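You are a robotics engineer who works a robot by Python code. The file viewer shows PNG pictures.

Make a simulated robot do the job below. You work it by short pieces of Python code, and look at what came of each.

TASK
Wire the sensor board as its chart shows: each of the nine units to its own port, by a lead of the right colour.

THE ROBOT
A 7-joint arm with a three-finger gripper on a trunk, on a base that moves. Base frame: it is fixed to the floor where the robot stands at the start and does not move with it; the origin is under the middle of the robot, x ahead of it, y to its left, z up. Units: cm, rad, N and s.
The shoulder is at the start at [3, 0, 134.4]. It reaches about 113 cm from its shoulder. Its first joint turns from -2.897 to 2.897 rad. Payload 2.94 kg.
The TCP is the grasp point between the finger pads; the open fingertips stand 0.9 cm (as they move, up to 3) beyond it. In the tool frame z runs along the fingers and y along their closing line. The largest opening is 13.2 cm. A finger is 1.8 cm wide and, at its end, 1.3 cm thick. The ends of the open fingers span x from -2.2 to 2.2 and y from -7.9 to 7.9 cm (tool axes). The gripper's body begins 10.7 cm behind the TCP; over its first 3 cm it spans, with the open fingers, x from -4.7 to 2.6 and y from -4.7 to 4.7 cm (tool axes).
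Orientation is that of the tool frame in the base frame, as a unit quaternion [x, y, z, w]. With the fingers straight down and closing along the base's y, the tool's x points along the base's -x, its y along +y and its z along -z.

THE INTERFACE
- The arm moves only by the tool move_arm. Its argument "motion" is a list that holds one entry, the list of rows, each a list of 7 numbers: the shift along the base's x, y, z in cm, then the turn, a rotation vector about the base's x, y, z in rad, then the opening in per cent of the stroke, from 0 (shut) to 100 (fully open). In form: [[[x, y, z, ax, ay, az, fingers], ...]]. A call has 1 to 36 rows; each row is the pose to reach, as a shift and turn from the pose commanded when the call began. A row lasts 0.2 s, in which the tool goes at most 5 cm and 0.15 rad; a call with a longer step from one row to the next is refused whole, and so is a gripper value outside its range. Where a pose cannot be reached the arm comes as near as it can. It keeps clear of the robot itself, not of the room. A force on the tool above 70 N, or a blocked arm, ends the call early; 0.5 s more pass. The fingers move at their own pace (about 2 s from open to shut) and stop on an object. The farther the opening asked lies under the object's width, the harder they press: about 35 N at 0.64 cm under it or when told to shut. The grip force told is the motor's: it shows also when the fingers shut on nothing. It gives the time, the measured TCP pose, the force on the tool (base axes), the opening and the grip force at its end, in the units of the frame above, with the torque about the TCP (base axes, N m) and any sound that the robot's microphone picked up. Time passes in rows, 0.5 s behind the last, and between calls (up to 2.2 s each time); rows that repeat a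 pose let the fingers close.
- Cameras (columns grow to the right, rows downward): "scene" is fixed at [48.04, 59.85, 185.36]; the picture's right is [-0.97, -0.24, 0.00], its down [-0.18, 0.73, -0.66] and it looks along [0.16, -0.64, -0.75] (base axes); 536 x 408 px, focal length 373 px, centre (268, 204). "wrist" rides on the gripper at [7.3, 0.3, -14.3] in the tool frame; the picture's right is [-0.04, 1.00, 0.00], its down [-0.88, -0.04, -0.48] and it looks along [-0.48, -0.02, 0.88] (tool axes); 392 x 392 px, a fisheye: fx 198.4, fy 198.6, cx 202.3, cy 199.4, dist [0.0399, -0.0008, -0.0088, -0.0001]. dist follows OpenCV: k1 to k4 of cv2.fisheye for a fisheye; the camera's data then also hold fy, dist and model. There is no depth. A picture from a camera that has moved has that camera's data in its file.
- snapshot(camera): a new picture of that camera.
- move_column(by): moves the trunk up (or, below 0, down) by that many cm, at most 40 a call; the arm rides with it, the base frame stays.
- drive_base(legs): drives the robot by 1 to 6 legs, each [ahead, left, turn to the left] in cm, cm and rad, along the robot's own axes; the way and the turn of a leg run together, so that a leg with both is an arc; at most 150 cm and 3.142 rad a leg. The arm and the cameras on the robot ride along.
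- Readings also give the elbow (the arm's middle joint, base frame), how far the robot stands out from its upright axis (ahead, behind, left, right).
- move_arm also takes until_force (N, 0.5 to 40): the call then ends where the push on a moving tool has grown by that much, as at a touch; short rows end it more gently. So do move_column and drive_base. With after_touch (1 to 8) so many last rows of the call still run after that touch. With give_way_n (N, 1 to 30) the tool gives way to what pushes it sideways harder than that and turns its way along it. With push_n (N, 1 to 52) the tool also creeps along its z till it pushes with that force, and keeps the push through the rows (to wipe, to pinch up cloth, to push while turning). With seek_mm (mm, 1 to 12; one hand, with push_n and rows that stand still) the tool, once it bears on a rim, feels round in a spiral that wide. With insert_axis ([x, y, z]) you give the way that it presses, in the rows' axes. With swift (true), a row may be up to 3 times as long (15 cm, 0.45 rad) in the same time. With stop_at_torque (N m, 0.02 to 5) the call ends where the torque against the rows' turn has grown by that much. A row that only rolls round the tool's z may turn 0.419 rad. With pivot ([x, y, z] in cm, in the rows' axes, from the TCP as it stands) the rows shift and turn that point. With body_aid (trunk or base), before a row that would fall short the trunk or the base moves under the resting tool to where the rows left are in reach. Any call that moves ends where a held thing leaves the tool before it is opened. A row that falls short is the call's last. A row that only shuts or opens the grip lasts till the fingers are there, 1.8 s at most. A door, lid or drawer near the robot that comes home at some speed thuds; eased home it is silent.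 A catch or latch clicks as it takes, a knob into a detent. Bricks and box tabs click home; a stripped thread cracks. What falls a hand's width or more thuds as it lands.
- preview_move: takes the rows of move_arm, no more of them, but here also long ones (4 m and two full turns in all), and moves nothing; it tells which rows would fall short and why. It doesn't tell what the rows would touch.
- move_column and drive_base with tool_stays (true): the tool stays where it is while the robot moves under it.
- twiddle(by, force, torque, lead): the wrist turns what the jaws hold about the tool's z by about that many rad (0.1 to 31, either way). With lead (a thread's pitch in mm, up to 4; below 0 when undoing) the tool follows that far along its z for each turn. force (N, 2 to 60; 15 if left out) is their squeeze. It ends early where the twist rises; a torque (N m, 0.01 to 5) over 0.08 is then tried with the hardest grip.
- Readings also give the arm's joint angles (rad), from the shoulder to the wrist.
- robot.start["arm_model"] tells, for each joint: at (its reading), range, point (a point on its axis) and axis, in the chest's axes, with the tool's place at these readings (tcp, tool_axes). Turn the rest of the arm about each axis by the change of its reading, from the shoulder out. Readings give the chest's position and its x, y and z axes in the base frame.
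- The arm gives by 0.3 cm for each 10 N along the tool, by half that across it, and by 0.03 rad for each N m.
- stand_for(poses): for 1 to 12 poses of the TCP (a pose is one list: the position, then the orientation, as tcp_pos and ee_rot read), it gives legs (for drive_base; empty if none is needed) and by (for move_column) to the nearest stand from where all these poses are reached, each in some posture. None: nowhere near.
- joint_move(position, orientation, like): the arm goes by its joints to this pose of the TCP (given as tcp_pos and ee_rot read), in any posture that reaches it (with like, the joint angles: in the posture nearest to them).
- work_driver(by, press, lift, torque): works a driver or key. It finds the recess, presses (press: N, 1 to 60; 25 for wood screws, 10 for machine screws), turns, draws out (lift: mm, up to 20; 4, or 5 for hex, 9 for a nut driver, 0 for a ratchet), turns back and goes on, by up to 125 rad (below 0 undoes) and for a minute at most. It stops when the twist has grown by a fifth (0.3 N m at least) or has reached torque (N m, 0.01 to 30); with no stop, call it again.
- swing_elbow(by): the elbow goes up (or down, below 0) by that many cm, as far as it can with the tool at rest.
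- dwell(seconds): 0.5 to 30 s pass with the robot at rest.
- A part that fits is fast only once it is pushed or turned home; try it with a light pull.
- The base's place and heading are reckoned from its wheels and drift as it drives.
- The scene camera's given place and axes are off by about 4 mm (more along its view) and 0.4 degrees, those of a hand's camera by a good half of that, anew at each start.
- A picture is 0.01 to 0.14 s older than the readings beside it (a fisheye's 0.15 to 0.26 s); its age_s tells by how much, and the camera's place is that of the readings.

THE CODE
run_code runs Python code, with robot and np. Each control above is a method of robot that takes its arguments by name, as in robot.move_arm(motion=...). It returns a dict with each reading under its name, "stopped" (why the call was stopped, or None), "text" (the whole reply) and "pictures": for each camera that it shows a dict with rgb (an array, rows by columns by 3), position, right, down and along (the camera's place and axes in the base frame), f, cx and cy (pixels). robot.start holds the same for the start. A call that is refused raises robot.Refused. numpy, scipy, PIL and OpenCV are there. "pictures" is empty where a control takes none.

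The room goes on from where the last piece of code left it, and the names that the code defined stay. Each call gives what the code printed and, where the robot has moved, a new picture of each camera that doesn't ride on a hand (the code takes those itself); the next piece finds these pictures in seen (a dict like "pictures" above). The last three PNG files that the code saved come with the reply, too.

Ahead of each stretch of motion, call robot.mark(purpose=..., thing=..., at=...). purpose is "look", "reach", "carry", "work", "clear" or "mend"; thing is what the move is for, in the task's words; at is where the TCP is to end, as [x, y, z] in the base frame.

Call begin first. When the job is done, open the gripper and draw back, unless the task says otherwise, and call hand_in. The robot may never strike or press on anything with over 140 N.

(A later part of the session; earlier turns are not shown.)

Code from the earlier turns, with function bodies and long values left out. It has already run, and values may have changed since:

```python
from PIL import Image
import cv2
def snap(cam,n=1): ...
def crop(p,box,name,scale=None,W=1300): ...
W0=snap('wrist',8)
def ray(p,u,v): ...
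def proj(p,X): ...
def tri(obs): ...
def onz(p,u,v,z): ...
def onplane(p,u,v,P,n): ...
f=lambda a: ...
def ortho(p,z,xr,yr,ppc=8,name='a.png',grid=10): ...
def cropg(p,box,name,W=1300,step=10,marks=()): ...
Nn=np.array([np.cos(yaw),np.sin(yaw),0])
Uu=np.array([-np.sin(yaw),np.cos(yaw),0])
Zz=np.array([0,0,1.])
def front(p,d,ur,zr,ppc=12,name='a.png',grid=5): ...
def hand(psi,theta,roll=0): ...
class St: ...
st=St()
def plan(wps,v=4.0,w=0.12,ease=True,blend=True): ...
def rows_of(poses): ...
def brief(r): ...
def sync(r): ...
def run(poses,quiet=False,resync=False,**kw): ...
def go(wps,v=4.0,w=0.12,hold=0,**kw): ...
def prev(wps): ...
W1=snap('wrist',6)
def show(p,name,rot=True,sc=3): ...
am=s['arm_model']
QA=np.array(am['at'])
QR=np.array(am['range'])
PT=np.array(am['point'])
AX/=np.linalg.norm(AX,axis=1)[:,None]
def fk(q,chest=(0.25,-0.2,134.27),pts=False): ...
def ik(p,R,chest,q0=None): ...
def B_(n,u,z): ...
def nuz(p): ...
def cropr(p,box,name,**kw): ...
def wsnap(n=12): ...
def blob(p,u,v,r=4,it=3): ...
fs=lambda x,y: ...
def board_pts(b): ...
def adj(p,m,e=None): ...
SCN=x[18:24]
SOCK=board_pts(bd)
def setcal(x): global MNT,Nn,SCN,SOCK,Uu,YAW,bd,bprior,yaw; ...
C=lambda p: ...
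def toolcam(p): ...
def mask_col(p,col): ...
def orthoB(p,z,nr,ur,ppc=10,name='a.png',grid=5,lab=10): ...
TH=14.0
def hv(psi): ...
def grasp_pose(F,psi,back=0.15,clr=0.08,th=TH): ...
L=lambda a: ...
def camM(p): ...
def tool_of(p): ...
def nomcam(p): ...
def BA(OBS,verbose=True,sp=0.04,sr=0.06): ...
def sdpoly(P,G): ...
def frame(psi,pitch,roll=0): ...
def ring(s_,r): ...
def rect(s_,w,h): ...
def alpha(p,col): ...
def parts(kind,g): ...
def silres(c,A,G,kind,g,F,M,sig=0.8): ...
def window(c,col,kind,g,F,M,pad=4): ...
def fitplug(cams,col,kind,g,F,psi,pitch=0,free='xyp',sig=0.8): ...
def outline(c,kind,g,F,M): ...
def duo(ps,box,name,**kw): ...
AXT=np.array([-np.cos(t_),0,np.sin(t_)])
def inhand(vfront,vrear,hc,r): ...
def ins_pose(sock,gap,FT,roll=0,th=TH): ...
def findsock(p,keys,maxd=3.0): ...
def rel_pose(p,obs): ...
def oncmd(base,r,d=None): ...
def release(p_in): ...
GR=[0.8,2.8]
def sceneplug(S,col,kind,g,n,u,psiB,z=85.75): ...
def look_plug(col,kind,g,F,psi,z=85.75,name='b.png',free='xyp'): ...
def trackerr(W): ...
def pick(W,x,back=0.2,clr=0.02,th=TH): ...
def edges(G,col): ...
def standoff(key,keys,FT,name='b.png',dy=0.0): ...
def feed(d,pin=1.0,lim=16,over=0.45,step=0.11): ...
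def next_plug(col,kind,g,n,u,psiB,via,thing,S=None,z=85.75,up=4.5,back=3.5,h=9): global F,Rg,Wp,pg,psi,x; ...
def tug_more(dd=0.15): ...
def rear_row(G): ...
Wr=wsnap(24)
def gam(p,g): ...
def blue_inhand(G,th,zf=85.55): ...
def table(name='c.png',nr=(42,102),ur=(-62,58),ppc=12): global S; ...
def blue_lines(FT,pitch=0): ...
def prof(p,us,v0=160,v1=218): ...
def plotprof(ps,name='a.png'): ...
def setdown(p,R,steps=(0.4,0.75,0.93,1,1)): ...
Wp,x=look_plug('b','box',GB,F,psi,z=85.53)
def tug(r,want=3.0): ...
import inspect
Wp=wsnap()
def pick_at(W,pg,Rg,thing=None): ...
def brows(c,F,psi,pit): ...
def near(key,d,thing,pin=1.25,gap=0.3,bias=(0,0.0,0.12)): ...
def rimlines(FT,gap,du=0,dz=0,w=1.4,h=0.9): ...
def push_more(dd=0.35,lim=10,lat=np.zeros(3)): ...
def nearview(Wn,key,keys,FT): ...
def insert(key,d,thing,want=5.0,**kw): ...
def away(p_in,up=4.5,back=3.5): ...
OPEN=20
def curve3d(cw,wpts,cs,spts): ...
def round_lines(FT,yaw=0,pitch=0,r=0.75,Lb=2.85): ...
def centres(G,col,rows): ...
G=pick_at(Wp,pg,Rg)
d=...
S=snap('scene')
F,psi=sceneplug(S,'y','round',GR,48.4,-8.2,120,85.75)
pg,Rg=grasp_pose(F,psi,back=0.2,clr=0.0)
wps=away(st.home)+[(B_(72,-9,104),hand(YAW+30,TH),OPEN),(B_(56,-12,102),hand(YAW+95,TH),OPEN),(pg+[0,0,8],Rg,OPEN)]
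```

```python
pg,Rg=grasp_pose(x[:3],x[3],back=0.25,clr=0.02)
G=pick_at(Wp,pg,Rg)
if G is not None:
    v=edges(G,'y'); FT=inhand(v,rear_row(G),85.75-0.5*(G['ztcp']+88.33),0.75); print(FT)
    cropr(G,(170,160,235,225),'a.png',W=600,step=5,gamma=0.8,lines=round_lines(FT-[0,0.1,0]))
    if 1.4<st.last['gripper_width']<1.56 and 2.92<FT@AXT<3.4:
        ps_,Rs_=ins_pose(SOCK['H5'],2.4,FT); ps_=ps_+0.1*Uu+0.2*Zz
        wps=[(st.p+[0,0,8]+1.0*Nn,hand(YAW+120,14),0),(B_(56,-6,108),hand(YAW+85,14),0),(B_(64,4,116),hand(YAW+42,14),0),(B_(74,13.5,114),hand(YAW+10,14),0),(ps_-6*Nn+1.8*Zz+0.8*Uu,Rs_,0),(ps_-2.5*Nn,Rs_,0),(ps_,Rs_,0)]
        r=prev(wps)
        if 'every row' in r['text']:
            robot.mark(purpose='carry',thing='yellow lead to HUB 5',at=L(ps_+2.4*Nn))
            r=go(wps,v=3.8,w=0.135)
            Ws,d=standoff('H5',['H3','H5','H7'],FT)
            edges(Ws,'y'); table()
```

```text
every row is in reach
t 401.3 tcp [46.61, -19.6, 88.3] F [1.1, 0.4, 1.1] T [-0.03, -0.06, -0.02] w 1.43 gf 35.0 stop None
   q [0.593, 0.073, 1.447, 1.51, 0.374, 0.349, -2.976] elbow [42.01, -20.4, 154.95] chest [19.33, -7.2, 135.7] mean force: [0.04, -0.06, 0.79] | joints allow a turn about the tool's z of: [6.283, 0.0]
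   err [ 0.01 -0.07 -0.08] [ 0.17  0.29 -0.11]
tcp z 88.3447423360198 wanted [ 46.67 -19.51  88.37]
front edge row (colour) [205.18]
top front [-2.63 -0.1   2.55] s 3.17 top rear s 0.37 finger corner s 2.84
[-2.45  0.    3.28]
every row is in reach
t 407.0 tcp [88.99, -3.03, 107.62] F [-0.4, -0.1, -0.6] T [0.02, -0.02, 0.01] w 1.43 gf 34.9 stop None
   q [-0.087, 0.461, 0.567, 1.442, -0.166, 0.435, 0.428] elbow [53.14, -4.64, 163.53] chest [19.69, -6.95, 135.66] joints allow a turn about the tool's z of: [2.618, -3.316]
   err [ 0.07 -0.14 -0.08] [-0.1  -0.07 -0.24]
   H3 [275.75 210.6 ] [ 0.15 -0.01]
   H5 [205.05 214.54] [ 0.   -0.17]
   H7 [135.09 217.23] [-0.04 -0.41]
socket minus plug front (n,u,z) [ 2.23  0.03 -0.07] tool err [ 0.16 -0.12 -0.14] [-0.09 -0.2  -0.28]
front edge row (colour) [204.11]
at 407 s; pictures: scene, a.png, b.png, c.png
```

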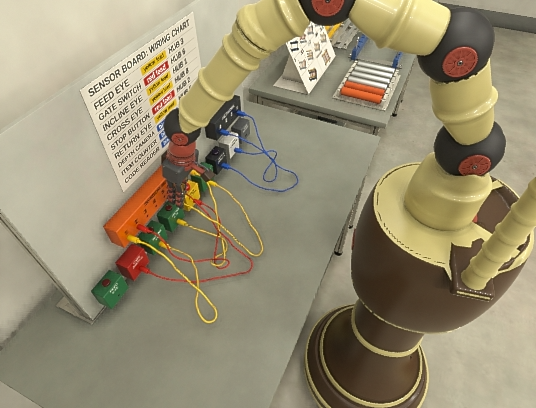

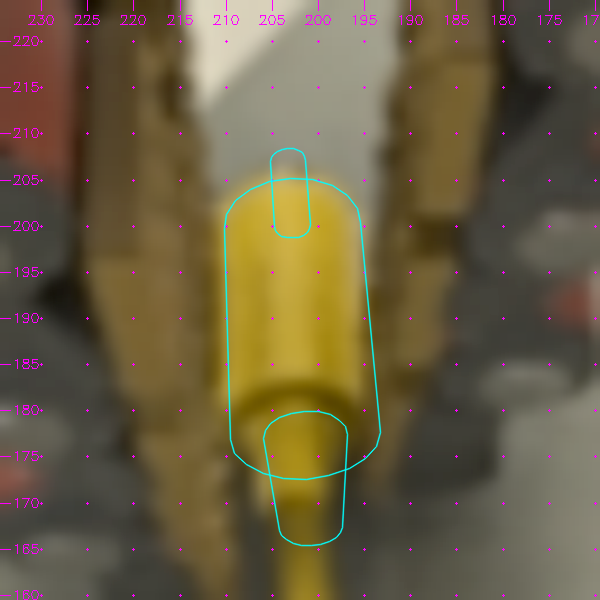

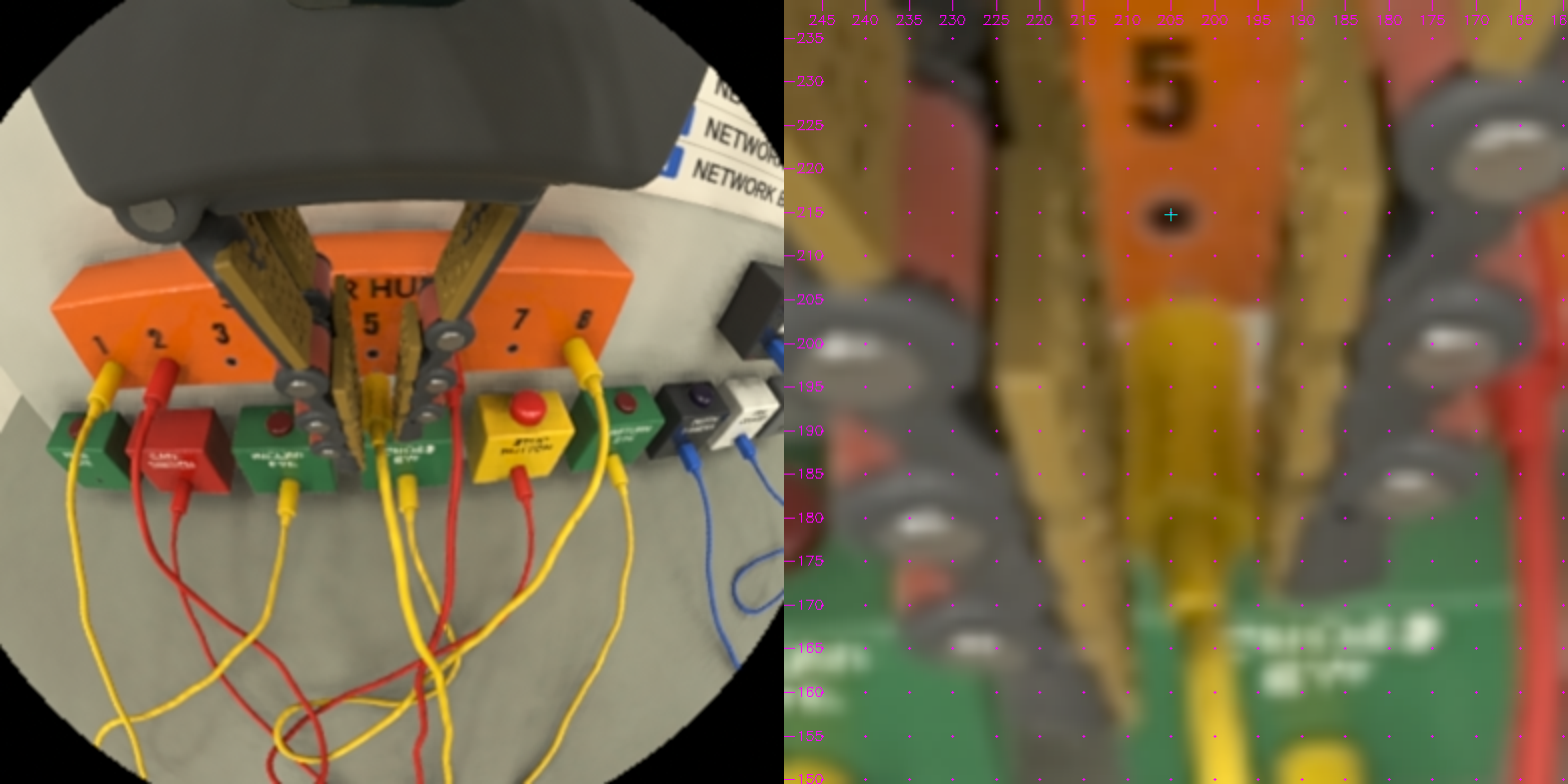

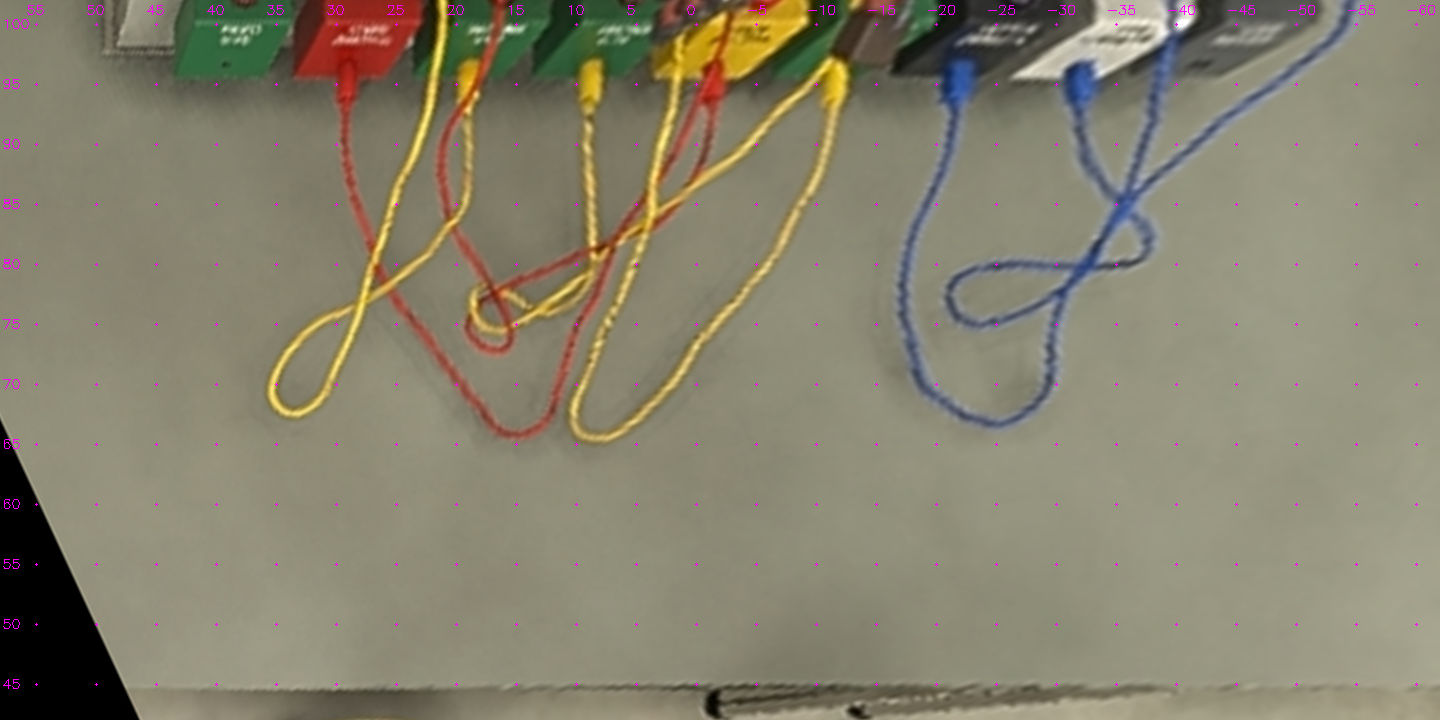

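```python
ok=insert('H5',d-0.04*Uu+0.02*Zz,'yellow plug into HUB 5',pin=1.0,lim=16,over=0.55,want=7.0)
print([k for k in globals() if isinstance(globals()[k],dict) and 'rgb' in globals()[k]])
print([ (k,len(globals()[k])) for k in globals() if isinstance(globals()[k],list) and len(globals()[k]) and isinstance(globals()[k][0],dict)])
```

```text
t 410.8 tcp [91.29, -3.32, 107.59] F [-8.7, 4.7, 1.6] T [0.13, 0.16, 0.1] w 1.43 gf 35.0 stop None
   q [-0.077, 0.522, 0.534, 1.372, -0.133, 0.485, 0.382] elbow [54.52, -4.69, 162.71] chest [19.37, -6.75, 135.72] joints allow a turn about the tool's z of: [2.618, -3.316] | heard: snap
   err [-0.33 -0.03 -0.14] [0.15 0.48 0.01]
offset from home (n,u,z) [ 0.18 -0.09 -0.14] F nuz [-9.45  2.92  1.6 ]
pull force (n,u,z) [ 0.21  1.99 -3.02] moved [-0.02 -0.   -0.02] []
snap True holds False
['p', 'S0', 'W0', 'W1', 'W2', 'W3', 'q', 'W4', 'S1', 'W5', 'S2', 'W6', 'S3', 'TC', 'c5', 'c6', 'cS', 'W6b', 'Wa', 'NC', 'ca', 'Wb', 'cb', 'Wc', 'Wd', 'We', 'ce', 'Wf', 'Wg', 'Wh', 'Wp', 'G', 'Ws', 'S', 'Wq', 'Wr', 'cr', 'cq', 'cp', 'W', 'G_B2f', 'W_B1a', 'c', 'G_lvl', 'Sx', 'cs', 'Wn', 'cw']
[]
at 412 s; pictures: scene, a.png
```

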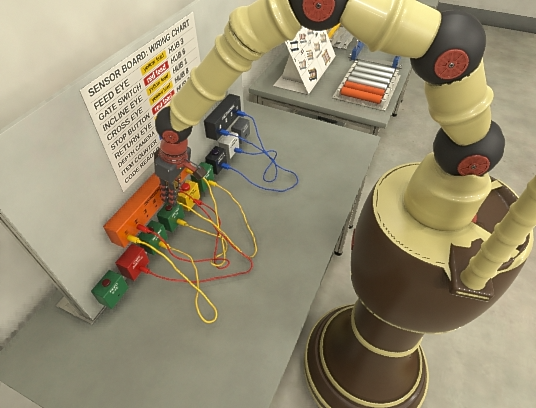

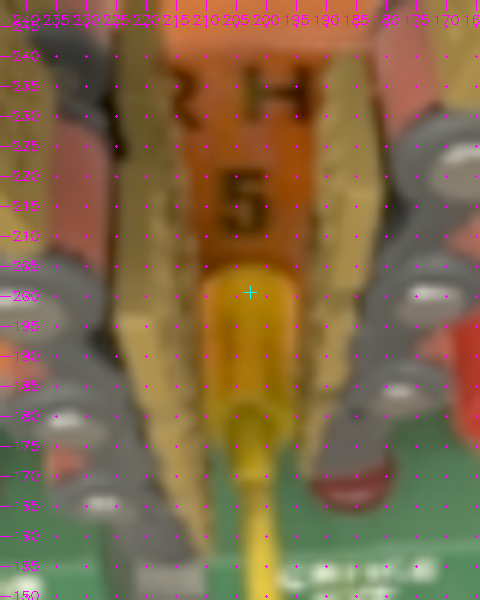

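```python
h0=st.p.copy()
ok=tug_more(0.08); print(ok); st.home=h0-0.05*Zz+0.02*Uu
names=['W0','W1','W2','W3','W4','W5','W6','Wq','Wr','Wh','Wf','We']
ims=[]
for k in names:
    w=globals()[k]; im=np.array(Image.fromarray(w['rgb']).rotate(180)).copy(); cv2.putText(im,k,(5,20),0,0.7,(0,255,0),2); ims.append(im)
    print(k,nuz(np.array(w['position'])),nuz(np.array(w['along'])))
Image.fromarray(np.vstack([np.hstack(ims[i:i+4]) for i in (0,4,8)])).save('b.png')
```

```text
pull force (n,u,z) [ 5.4   0.8  -2.75] moved [-0.01  0.02  0.04] []
True
W0 [ 31.63 -36.78 145.59] [ 0.47  0.07 -0.88]
W1 [ 15.19 -49.37 107.21] [ 0.87  0.4  -0.28]
W2 [ 20.97 -56.98 122.05] [ 0.32 -0.88 -0.34]
W3 [  4.93 -61.25 125.93] [-0.91 -0.24 -0.34]
W4 [ 68.08  -1.8  122.93] [ 1.   0.  -0.1]
W5 [ 67.69  12.68 114.75] [ 0.95  0.16 -0.27]
W6 [ 73.48  24.99 117.26] [-0.12  0.89 -0.44]
Wq [ 71.44  10.12 151.75] [ 0.85 -0.02 -0.52]
Wr [102.61  -0.42 167.94] [ 0.32  0.42 -0.85]
Wh [ 80.72  12.52 106.37] [ 0.63 -0.02 -0.78]
Wf [ 78.96  12.34 105.56] [ 0.67 -0.02 -0.74]
We [ 77.16  12.29 105.71] [ 0.68 -0.02 -0.74]
at 413 s; pictures: scene, b.png
```

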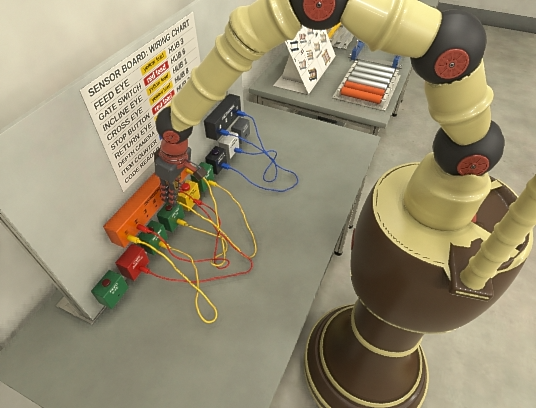

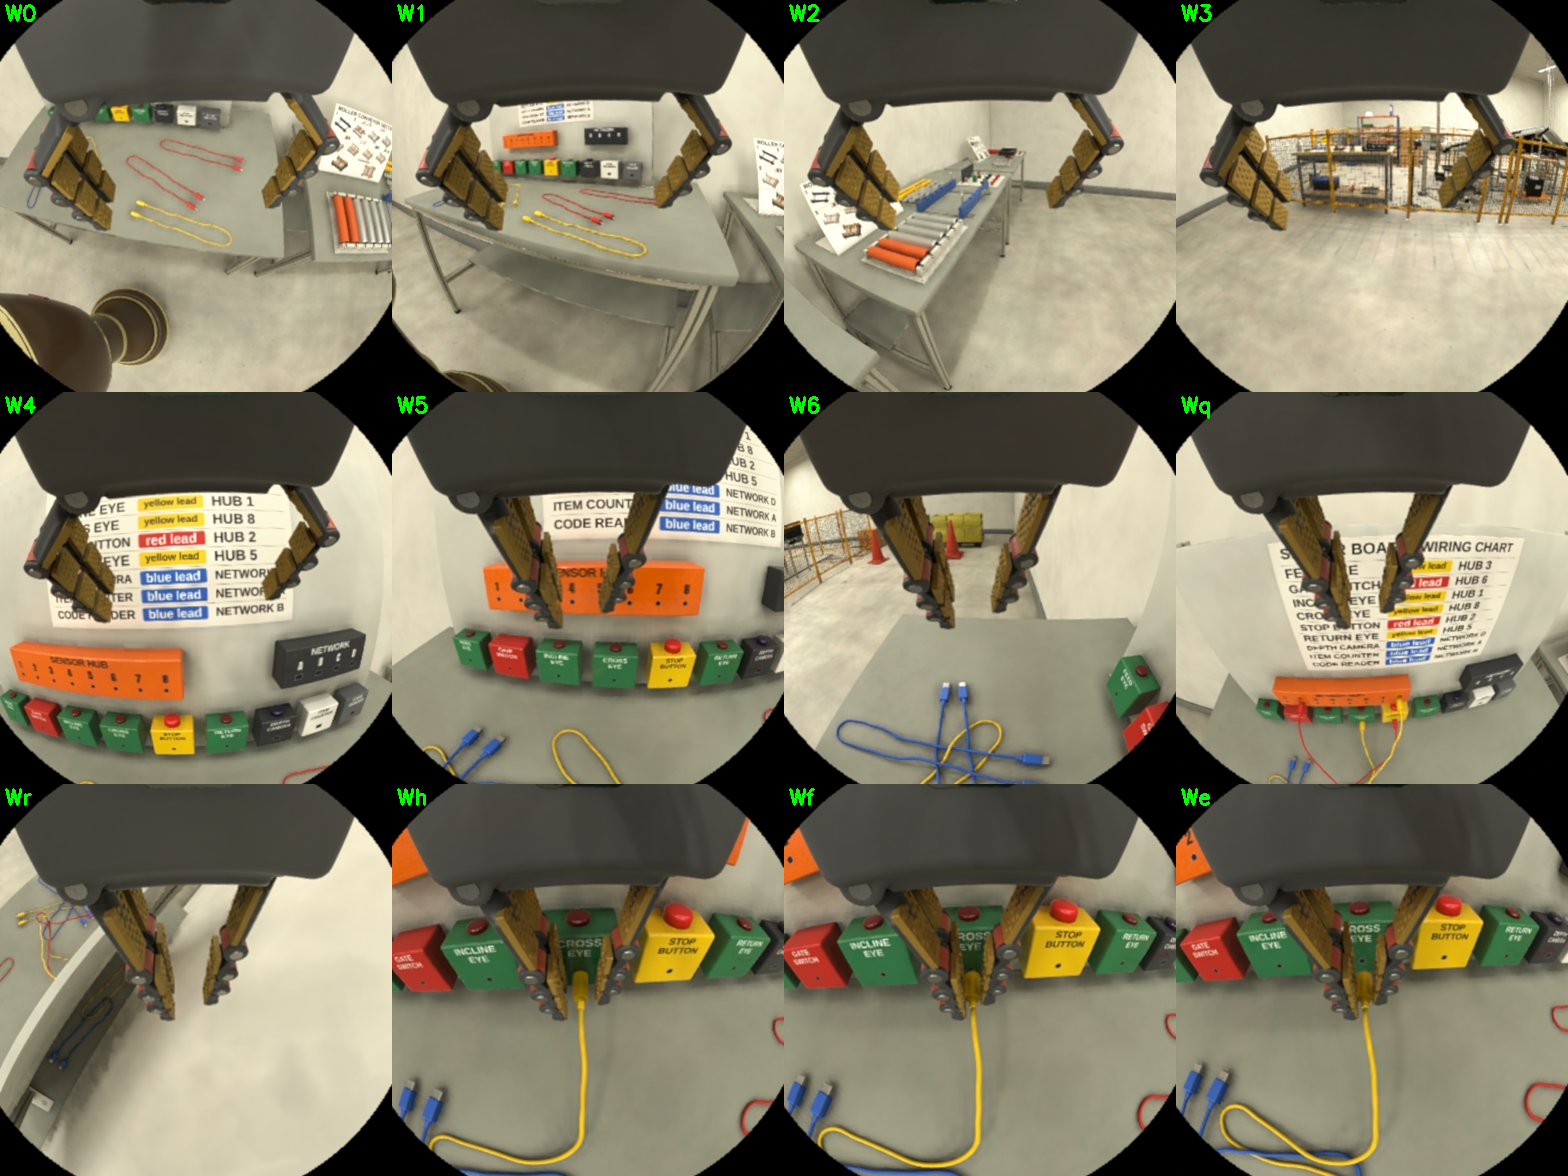

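```python
print(PT,AX,QA,QR,am['tcp'])
import re
def parse(t):
    d={}
    for l in t.split('\n'):
        m=re.match(r'([^:]+): (\[.*\]|[-\d.]+)$',l)
        if m:
            try: d[m.group(1)]=np.array(eval(m.group(2)))
            except: pass
    return d
def swivel(q,chest):
    p,R,J=fk(q,chest,True); s,e,w=J[1],J[3],J[5]; a=(w-s)/np.linalg.norm(w-s); v=(e-s)-((e-s)@a)*a
    upv=Zz-(Zz@a)*a; upv/=np.linalg.norm(upv); lf=np.cross(upv,a)
    return np.rad2deg(np.arctan2(v@lf,v@upv)),np.linalg.norm(v),np.linalg.norm(w-s)
for t in st.log[::4]:
    d_=parse(t); print(d_['time_s'],d_['joint angles'],np.round(swivel(d_['joint angles'],d_['chest position']),1))
```

```text
[[  2.73   0.21 -17.69]
 [  2.69   0.25   0.11]
 [  2.83  -0.01  22.47]
 [  9.72 -10.52  41.43]
 [ 17.13 -21.8   38.31]
 [ 30.43 -42.01  24.08]
 [ 30.45 -42.03  17.08]] [[ 0.   -0.   -1.  ]
 [ 0.84  0.55  0.  ]
 [ 0.84  0.55  0.  ]
 [ 0.84  0.55  0.  ]
 [ 0.47 -0.72 -0.51]
 [ 0.84  0.55  0.  ]
 [ 0.   -0.   -1.  ]] [ 0.99  0.02  0.39  1.7   0.    1.03 -0.99] [[-2.86  2.86]
 [-1.47  2.06]
 [-0.45  1.66]
 [ 0.03  2.57]
 [-2.86  2.86]
 [-2.01  2.01]
 [-3.    3.  ]] [30.53, -42.09, -2.72]
3.2 [ 1.59  0.43  0.84  1.46  0.97  0.97 -2.66] [-0.1 30.1 53.9]
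25.9 [-0.28  0.53  0.34  1.71 -2.04 -0.68  0.95] [ 0.1 31.6 56.8]
39.8 [-0.05  0.87  0.21  1.65 -0.31  0.18  0.55] [ 0.1 30.1 61.1]
53.9 [ 0.77  0.92  0.29  1.22 -0.38  0.66  1.51] [-0.  23.5 71.3]
67.3 [ 0.11  0.96  0.04  1.72 -0.1   0.17  0.18] [ 0.1 30.  61.9]
81.3 [ 0.11  0.76 -0.11  1.91 -0.07  0.33  0.15] [ 0.1 31.9 58.3]
88.0 [ 0.11  0.79 -0.11  1.84 -0.06  0.37  0.13] [ 0.1 30.8 60.6]
106.0 [-0.25  0.82  0.03  1.54 -0.2   0.54  0.61] [ 0.1 27.2 67. ]
112.6 [-0.05  0.15 -0.05  1.87 -0.19  0.67  0.37] [ 0.1 31.7 58.8]
130.9 [-1.28  0.64  0.45  1.29 -0.18  0.96  2.61] [ 0.2 25.8 66.7]
144.6 [ 0.16  0.01  1.45  1.59 -1.15  0.16  2.55] [ 0.1 29.8 36.8]
157.6 [-0.74  1.15 -0.14  1.78  0.28  0.15 -0.47] [ 0.2 29.8 62.7]
167.5 [-0.55  1.22 -0.1   1.47 -0.04  0.52  0.48] [ 0.2 24.8 70.8]
176.9 [-0.57  1.33 -0.07  1.16  0.07  0.47 -0.19] [ 0.2 19.4 77.3]
193.5 [-0.45 -0.05 -0.12  1.87 -0.25  1.43  1.56] [ 0.2 31.3 59.8]
218.9 [ 0.57  0.89  0.3   1.41  0.3   0.31 -0.64] [ 0. 27. 66.]
231.9 [-0.75 -0.    0.43  1.2  -0.45  1.71  1.98] [ 0.2 24.3 69.1]
253.4 [ 0.63  0.5   0.7   1.12  0.19  0.6  -0.57] [ 0.  24.4 66.2]
263.2 [ 0.22  0.15  1.4   1.35  0.67  0.34 -2.32] [ 0.1 28.2 44.8]
274.3 [ 0.42  0.67  0.72  1.19  0.17  0.33 -0.38] [ 0.  25.7 63.9]
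281.7 [ 0.85  0.64  0.74  1.12 -0.39  0.51  1.22] [-0.  24.7 65.2]
294.4 [ 0.45  0.47  0.63  1.31  0.12  0.51 -0.35] [ 0.  27.1 62.7]
301.6 [ 0.71  0.19  1.15  1.38 -0.62  0.41  1.83] [-0.  29.3 49.3]
315.7 [-0.39  0.93  0.55  0.9  -0.49  0.72  0.93] [ 0.2 19.7 73.7]
330.4 [-0.02  0.45  0.56  1.48 -0.13  0.41  0.33] [ 0.1 29.5 59.2]
340.9 [-0.42  0.28  0.96  1.59 -0.19  0.55  2.91] [ 0.2 31.8 47.2]
354.9 [-0.11  0.72  0.68  1.19  0.38  0.28 -0.02] [ 0.1 25.4 64.9]
368.3 [-0.33  0.57  0.55  1.23 -0.24  0.58  0.74] [ 0.1 25.5 66.2]
380.8 [ 0.79 -0.06  1.36  1.5   0.49  0.49 -2.44] [-0.  29.8 41.3]
392.8 [ 0.27  0.8   0.41  1.49  0.11  0.19 -0.18] [ 0.1 28.8 62. ]
407.0 [-0.09  0.46  0.57  1.44 -0.17  0.43  0.43] [ 0.1 28.9 60.2]
at 413 s; pictures: none, as the robot has not moved
```

```python
cr=C(Wr); q_=dict(cr); g=Wr['rgb'].astype(float); q_['rgb']=np.clip(255*(g/110)**0.9,0,255).astype(np.uint8)
im=orthoB(q_,85.3,(95,122),(-45,55),ppc=15,name='a.png')
Image.fromarray(q_['rgb']).rotate(180).crop((20,130,170,340)).resize((900,1260),Image.BICUBIC).save('b.png')
```

```text
at 413 s; pictures: a.png, b.png
```

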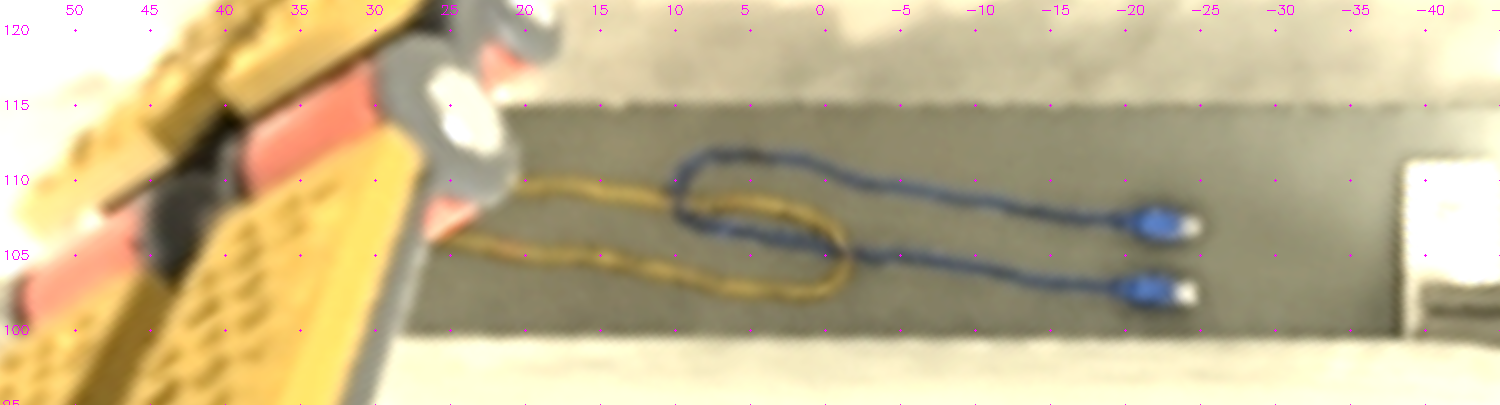

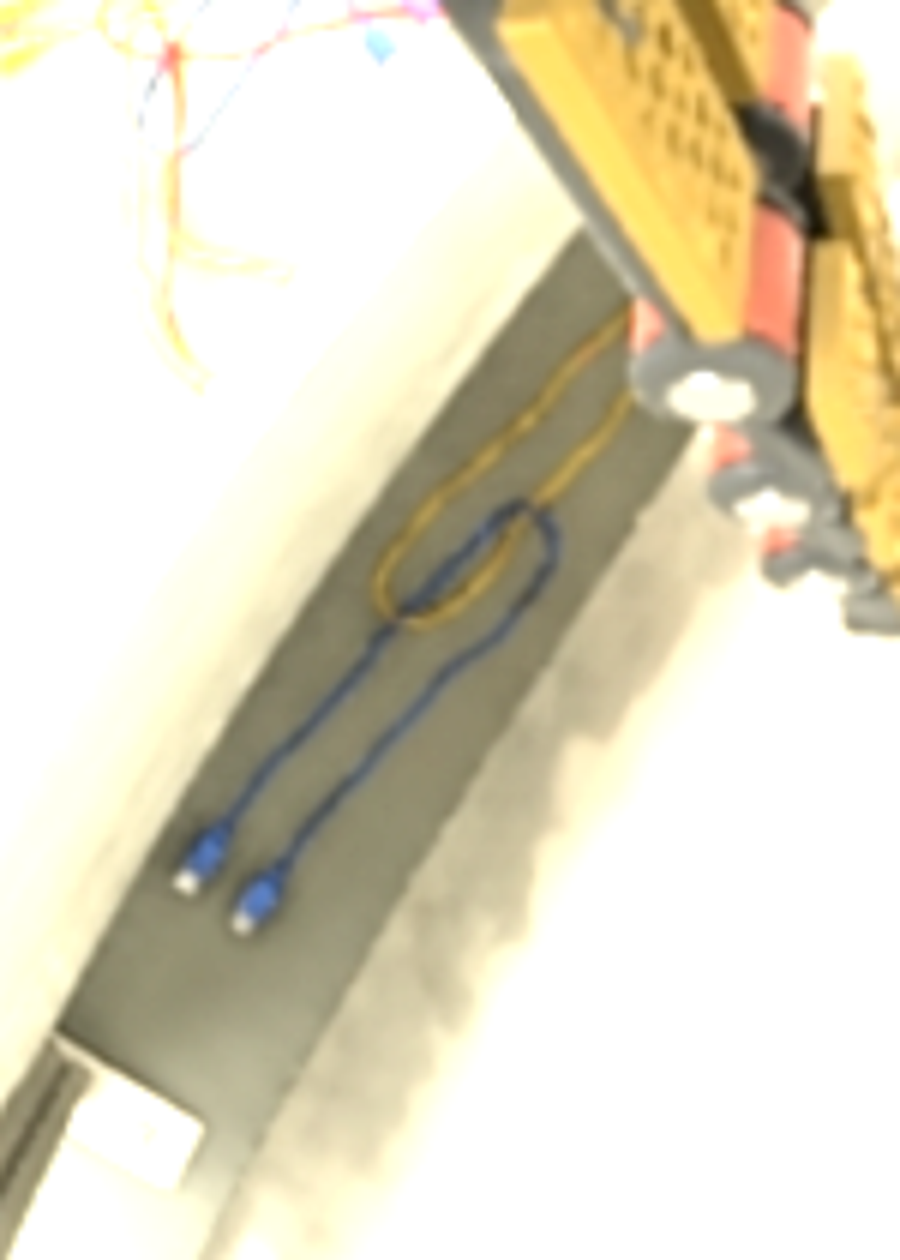

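```python
SOCKB={k:nuz(v) for k,v in SOCK.items()}; YAW0=YAW; Nn0=Nn.copy(); Uu0=Uu.copy()
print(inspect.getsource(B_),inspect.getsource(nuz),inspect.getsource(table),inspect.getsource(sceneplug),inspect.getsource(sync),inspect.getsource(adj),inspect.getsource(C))
bx=np.array(st.last['robot x, y, heading']); print(bx,nuz(np.r_[bx[:2],0]))
ptrav=np.array([bx[0]+50,bx[1]+22,103.]); Rtrav=hand(0,20); print(nuz(ptrav))
wps=away(st.home)+[(B_(76,20,112),hand(YAW+5,16),OPEN),(ptrav,Rtrav,OPEN)]
r=prev(wps)
if 'every row' in r['text']:
    robot.mark(purpose='clear',thing='yellow plug in HUB 5',at=L(ptrav))
    release(st.home); r=go(wps,v=4.0,w=0.13)
    print(r['stands out'])
```

```text
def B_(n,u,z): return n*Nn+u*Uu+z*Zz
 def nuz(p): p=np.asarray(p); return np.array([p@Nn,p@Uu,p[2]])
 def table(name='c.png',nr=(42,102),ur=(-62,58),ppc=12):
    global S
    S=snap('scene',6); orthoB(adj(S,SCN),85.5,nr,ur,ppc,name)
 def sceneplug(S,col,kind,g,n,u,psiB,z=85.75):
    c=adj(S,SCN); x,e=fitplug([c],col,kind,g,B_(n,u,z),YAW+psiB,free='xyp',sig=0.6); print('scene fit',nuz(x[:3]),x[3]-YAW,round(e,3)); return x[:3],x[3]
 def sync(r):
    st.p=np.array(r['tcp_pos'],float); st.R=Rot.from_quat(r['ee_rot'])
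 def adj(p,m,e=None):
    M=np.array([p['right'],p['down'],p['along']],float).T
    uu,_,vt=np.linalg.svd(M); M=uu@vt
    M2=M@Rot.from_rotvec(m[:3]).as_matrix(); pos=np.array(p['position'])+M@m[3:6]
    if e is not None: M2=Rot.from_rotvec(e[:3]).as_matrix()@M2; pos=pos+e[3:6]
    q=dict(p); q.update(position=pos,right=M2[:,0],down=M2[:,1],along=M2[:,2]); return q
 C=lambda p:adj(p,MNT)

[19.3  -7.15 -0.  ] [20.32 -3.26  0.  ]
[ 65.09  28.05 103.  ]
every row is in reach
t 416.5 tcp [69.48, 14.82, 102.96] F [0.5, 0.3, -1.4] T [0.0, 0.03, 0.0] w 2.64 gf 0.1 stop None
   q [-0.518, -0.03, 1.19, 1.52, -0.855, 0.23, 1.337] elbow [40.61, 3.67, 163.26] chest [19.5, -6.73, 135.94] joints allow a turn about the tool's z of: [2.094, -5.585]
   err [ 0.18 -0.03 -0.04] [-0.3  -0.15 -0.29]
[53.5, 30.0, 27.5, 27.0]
at 417 s; pictures: scene
```

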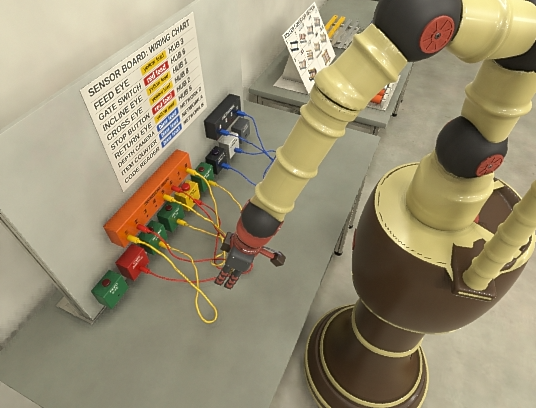

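```python
Wt=wsnap(); St=snap('scene',4)
def draw(W,lines,scale=2,rot=True,gamma=1.0):
    c=C(W) if W['rgb'].shape[0]==392 else adj(W,SCN)
    im=cv2.resize((255*(W['rgb']/255.)**gamma).astype(np.uint8),None,fx=scale,fy=scale,interpolation=cv2.INTER_CUBIC)
    for Lp in lines:
        Lp=np.array(Lp); P=np.vstack([np.linspace(a,b,30) for a,b in zip(Lp[:-1],Lp[1:])])
        ok=(P-c['position'])@c['along']>0.25*np.linalg.norm(P-c['position'],axis=1)
        q=((proj(c,P)+0.5)*scale-0.5)
        for i in range(len(q)-1):
            if ok[i] and ok[i+1]: cv2.line(im,tuple(np.round(q[i]*8).astype(int).tolist()),tuple(np.round(q[i+1]*8).astype(int).tolist()),(0,255,255),1,cv2.LINE_AA,3)
    return im[::-1,::-1].copy() if rot else im
ang=np.linspace(0,np.pi/2,10)
path=[B_(20,-3,0),B_(10,68,0)]+[B_(55-45*np.cos(a),68+45*np.sin(a),0) for a in ang]+[B_(88,113,0)]
outer=[B_(-10,-3,0),B_(-20,68,0)]+[B_(55-75*np.cos(a),68+75*np.sin(a),0) for a in ang]+[B_(117,143,0),B_(117,80,0)]
Image.fromarray(np.vstack([np.hstack([draw(W0,[path,outer]),draw(W1,[path,outer])]),np.hstack([draw(Wt,[path,outer]),draw(Wp,[path,outer])])])).save('a.png')
```

```text
at 417 s; pictures: a.png
```

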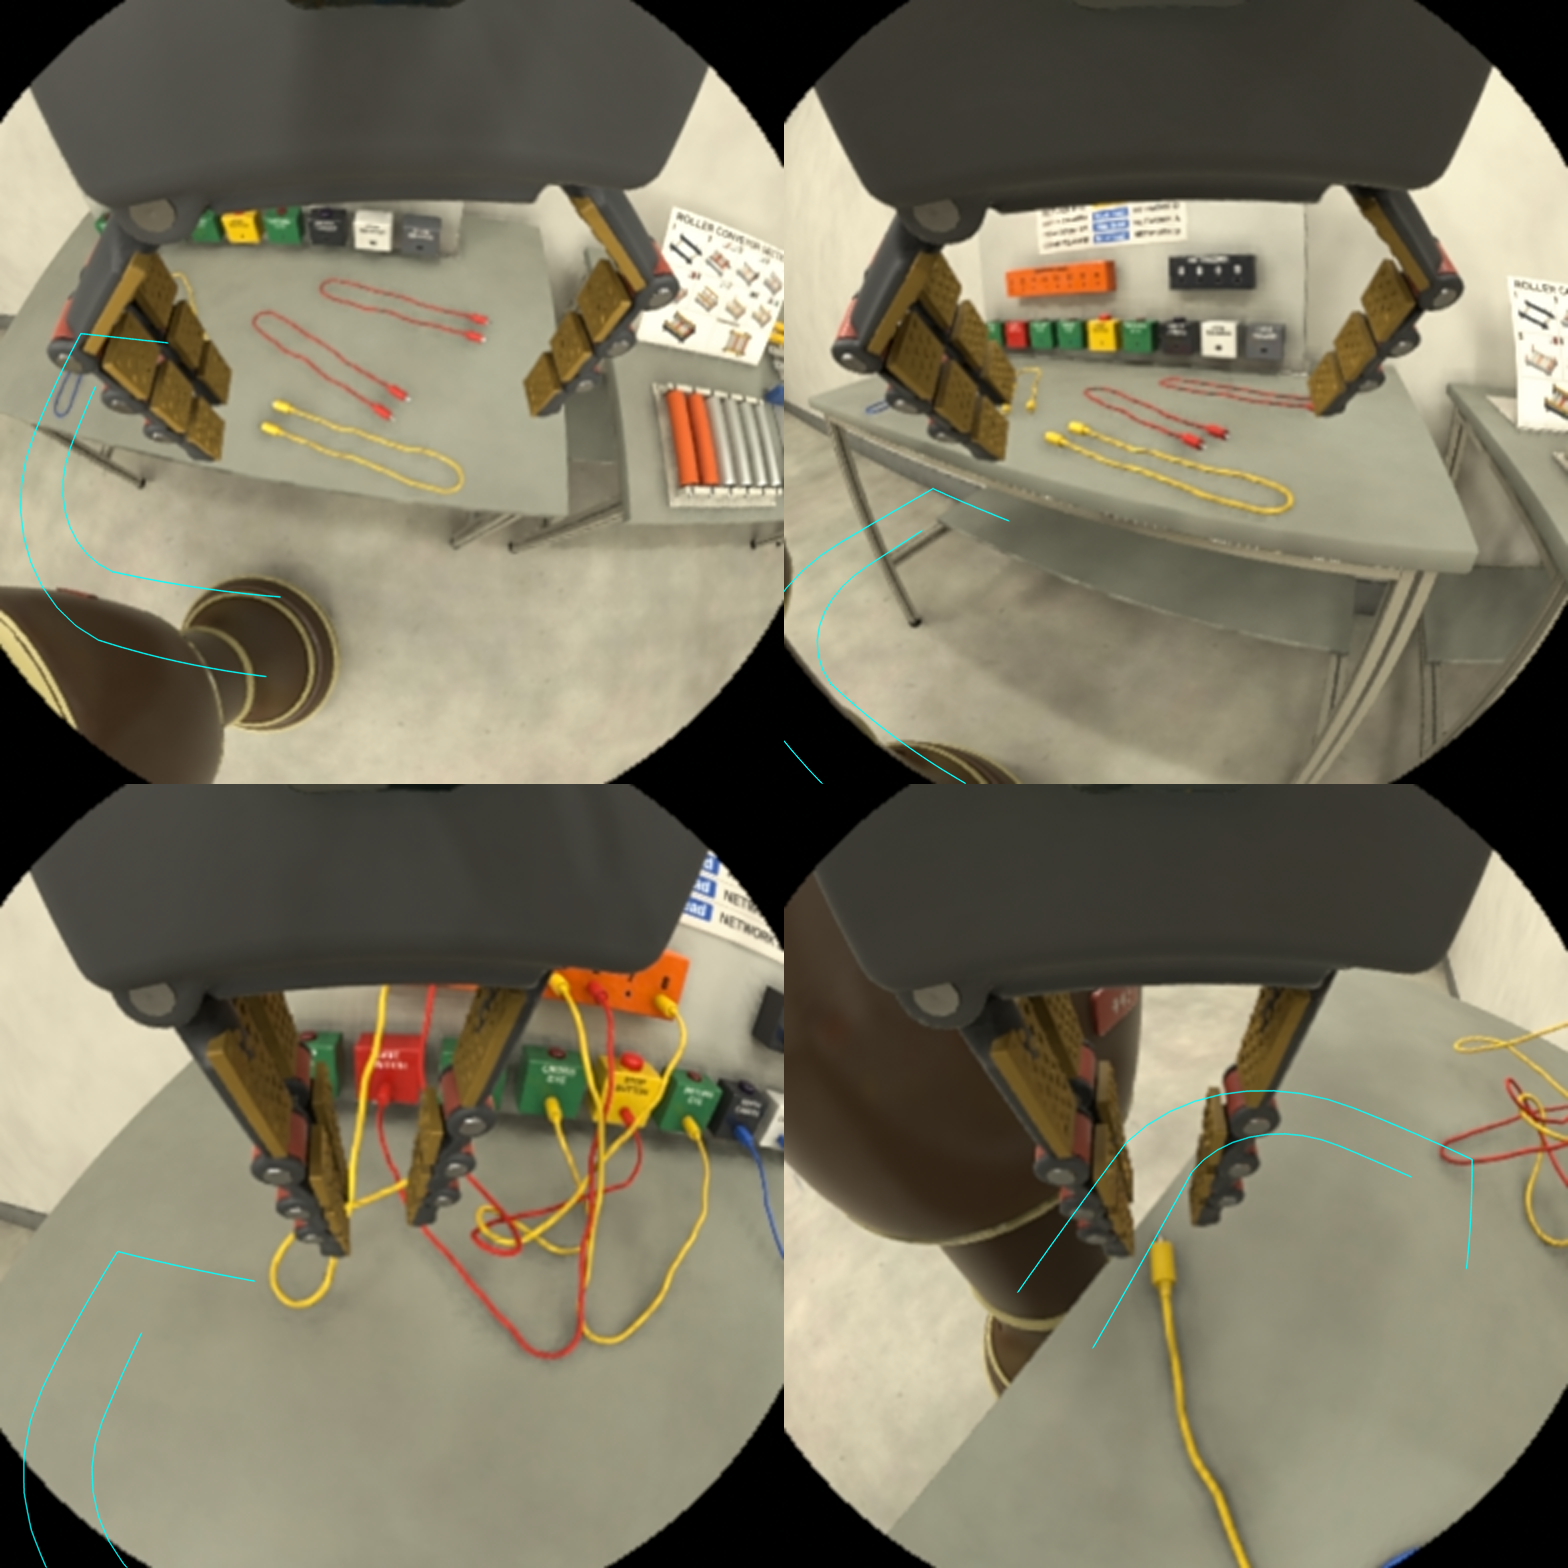

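```python
def leg_to(base,n,u,hB):
    """one arc from odometry pose base to board-frame place n,u with heading hB (deg from n)"""
    tgt=B_(n,u,0)[:2]; th=np.deg2rad(YAW+hB)-base[2]; c_,s_=np.cos(base[2]),np.sin(base[2])
    dl=np.array([[c_,s_],[-s_,c_]])@(tgt-base[:2])
    V=np.eye(2) if abs(th)<1e-4 else np.array([[np.sin(th),-(1-np.cos(th))],[1-np.cos(th),np.sin(th)]])/th
    v=np.linalg.solve(V,dl); return [round(float(v[0]),2),round(float(v[1]),2),round(float(th),4)],np.r_[tgt,base[2]+th]
l1,b1=leg_to(bx,10,68,0); print(l1)
robot.mark(purpose='reach',thing='yellow and blue leads behind the board',at=L(B_(109,34,88.3)))
r=robot.drive_base(legs=[l1]); st.last=r; sync(r); brief(r); bx=np.array(r['robot x, y, heading']); print(bx,b1,nuz(st.p))
Wt1=wsnap()
tab=[B_(45.1,-65.5,85),B_(45.1,69.5,85),B_(115.3,69.5,85),B_(115.3,-65.5,85)]
brd=[B_(98.3,48.5,85),B_(98.3,48.5,144.5),B_(98.3,-43.6,144.5)]
wall=[B_(117.5,60,0),B_(117.5,250,0)]
Image.fromarray(draw(Wt1,[path,outer,tab,brd,wall],scale=3)).save('a.png')
```

```text
[-3.39, 72.04, -0.1937]
t 421.4 tcp [76.46, 76.31, 102.84] F [0.0, -0.2, -0.8] T [-0.01, -0.01, 0.0] w 2.64 gf 0.1 stop None
   q [-0.517, -0.031, 1.189, 1.525, -0.853, 0.229, 1.332] elbow [46.3, 71.2, 163.34] chest [23.17, 65.31, 135.8] 
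[22.8  65.31 -0.2 ] [23.03 64.76 -0.2 ] [ 60.16  89.72 102.84]
at 421 s; pictures: scene, a.png
```

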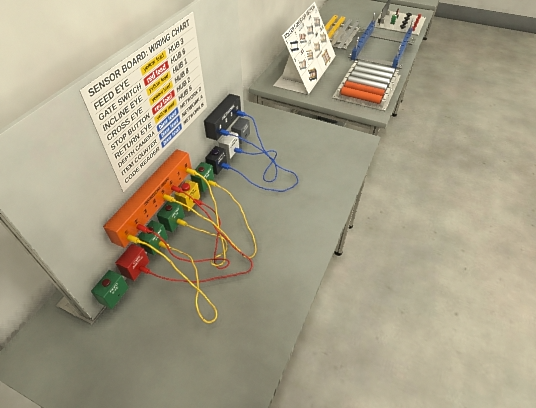

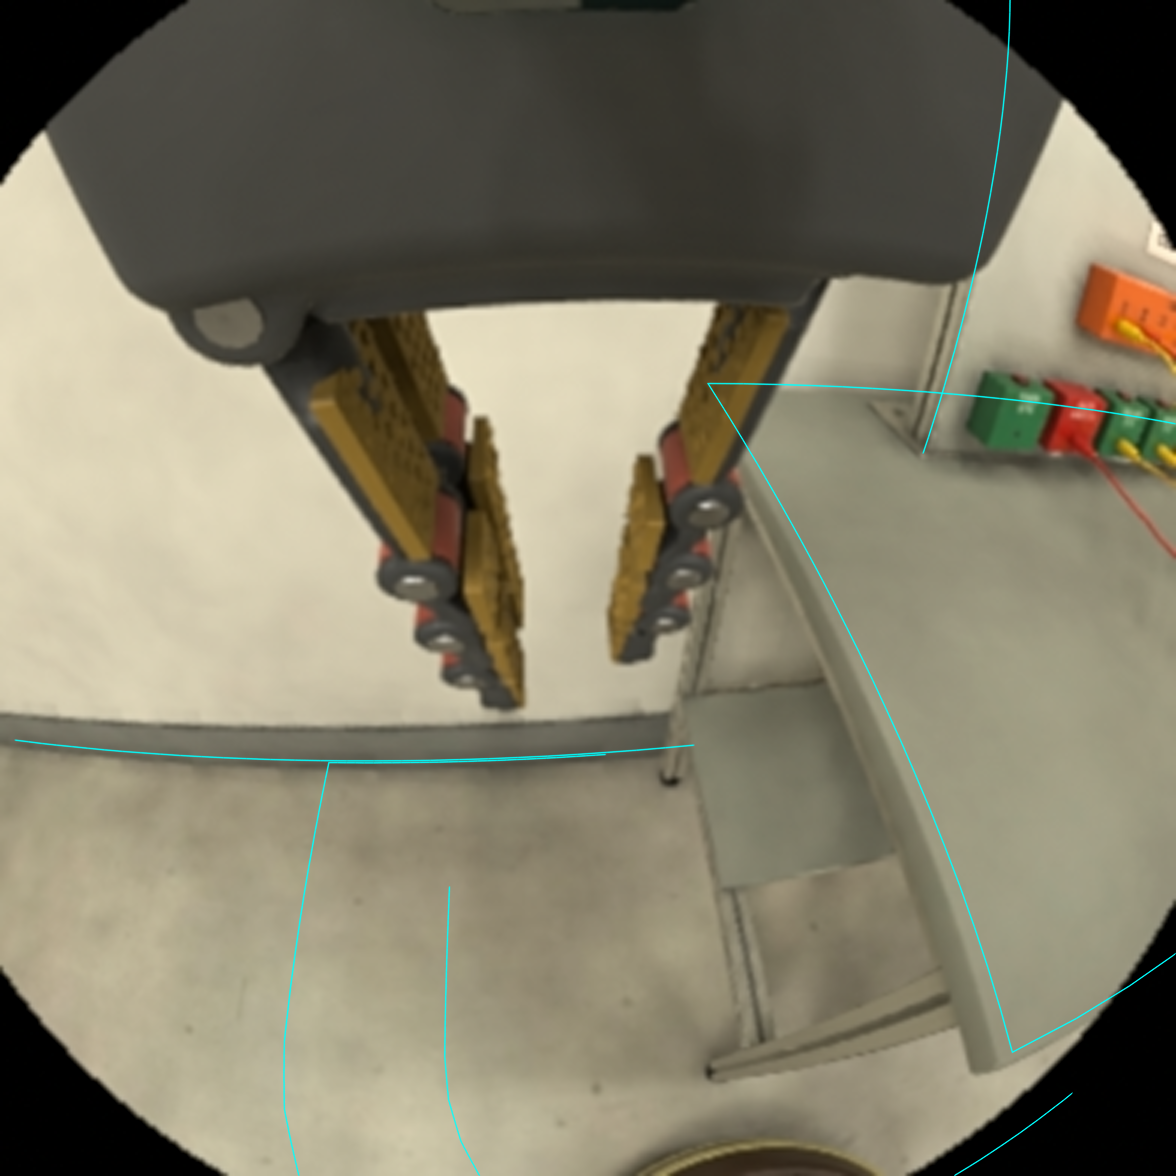

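```python
l2,b2=leg_to(bx,55,113,-90); l3,b3=leg_to(b2,79.5,113,-90); print(l2,l3)
r=robot.drive_base(legs=[l2,l3]); st.last=r; sync(r); brief(r); bx=np.array(r['robot x, y, heading']); print(bx,b3,nuz(st.p),nuz(np.r_[bx[:2],0]),r['stopped'])
Wt2=wsnap()
def box(n0,n1,u0,u1,z0,z1):
    Ls=[[B_(n0,u0,z),B_(n0,u1,z),B_(n1,u1,z),B_(n1,u0,z),B_(n0,u0,z)] for z in (z0,z1)]
    return Ls+[[B_(n,u,z0),B_(n,u,z1)] for n in (n0,n1) for u in (u0,u1)]
def model():
    return [[B_(45.1,-65.5,85),B_(45.1,69.5,85),B_(115.3,69.5,85),B_(115.3,-65.5,85)],[B_(117.5,60,0),B_(117.5,250,0)]]+box(98.3,103.3,44.5,48.5,85,144.5)+[[B_(98.3,49.5,85.6),B_(111.2,49.5,85.6),B_(111.2,43.5,85.6),B_(99.6,43.5,85.6)]]
Image.fromarray(np.hstack([draw(Wt2,[],scale=2,gamma=0.8),draw(Wt2,model(),scale=2,gamma=0.8)])).save('a.png')
```

```text
[0.47, 70.51, -1.5655] [-0.0, 24.5, 0.0]
t 428.1 tcp [113.06, 43.34, 102.8] F [-0.4, -0.2, -0.1] T [-0.02, 0.04, 0.0] w 2.64 gf 0.1 stop None
   q [-0.518, -0.03, 1.189, 1.522, -0.853, 0.23, 1.333] elbow [107.14, 73.35, 163.09] chest [100.67, 96.21, 135.86] cut short: leg 1
[100.35  96.57  -1.75] [99.96 95.38 -1.77] [102.47  64.5  102.8 ] [ 79.65 114.24   0.  ] None
at 428 s; pictures: scene, a.png
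```

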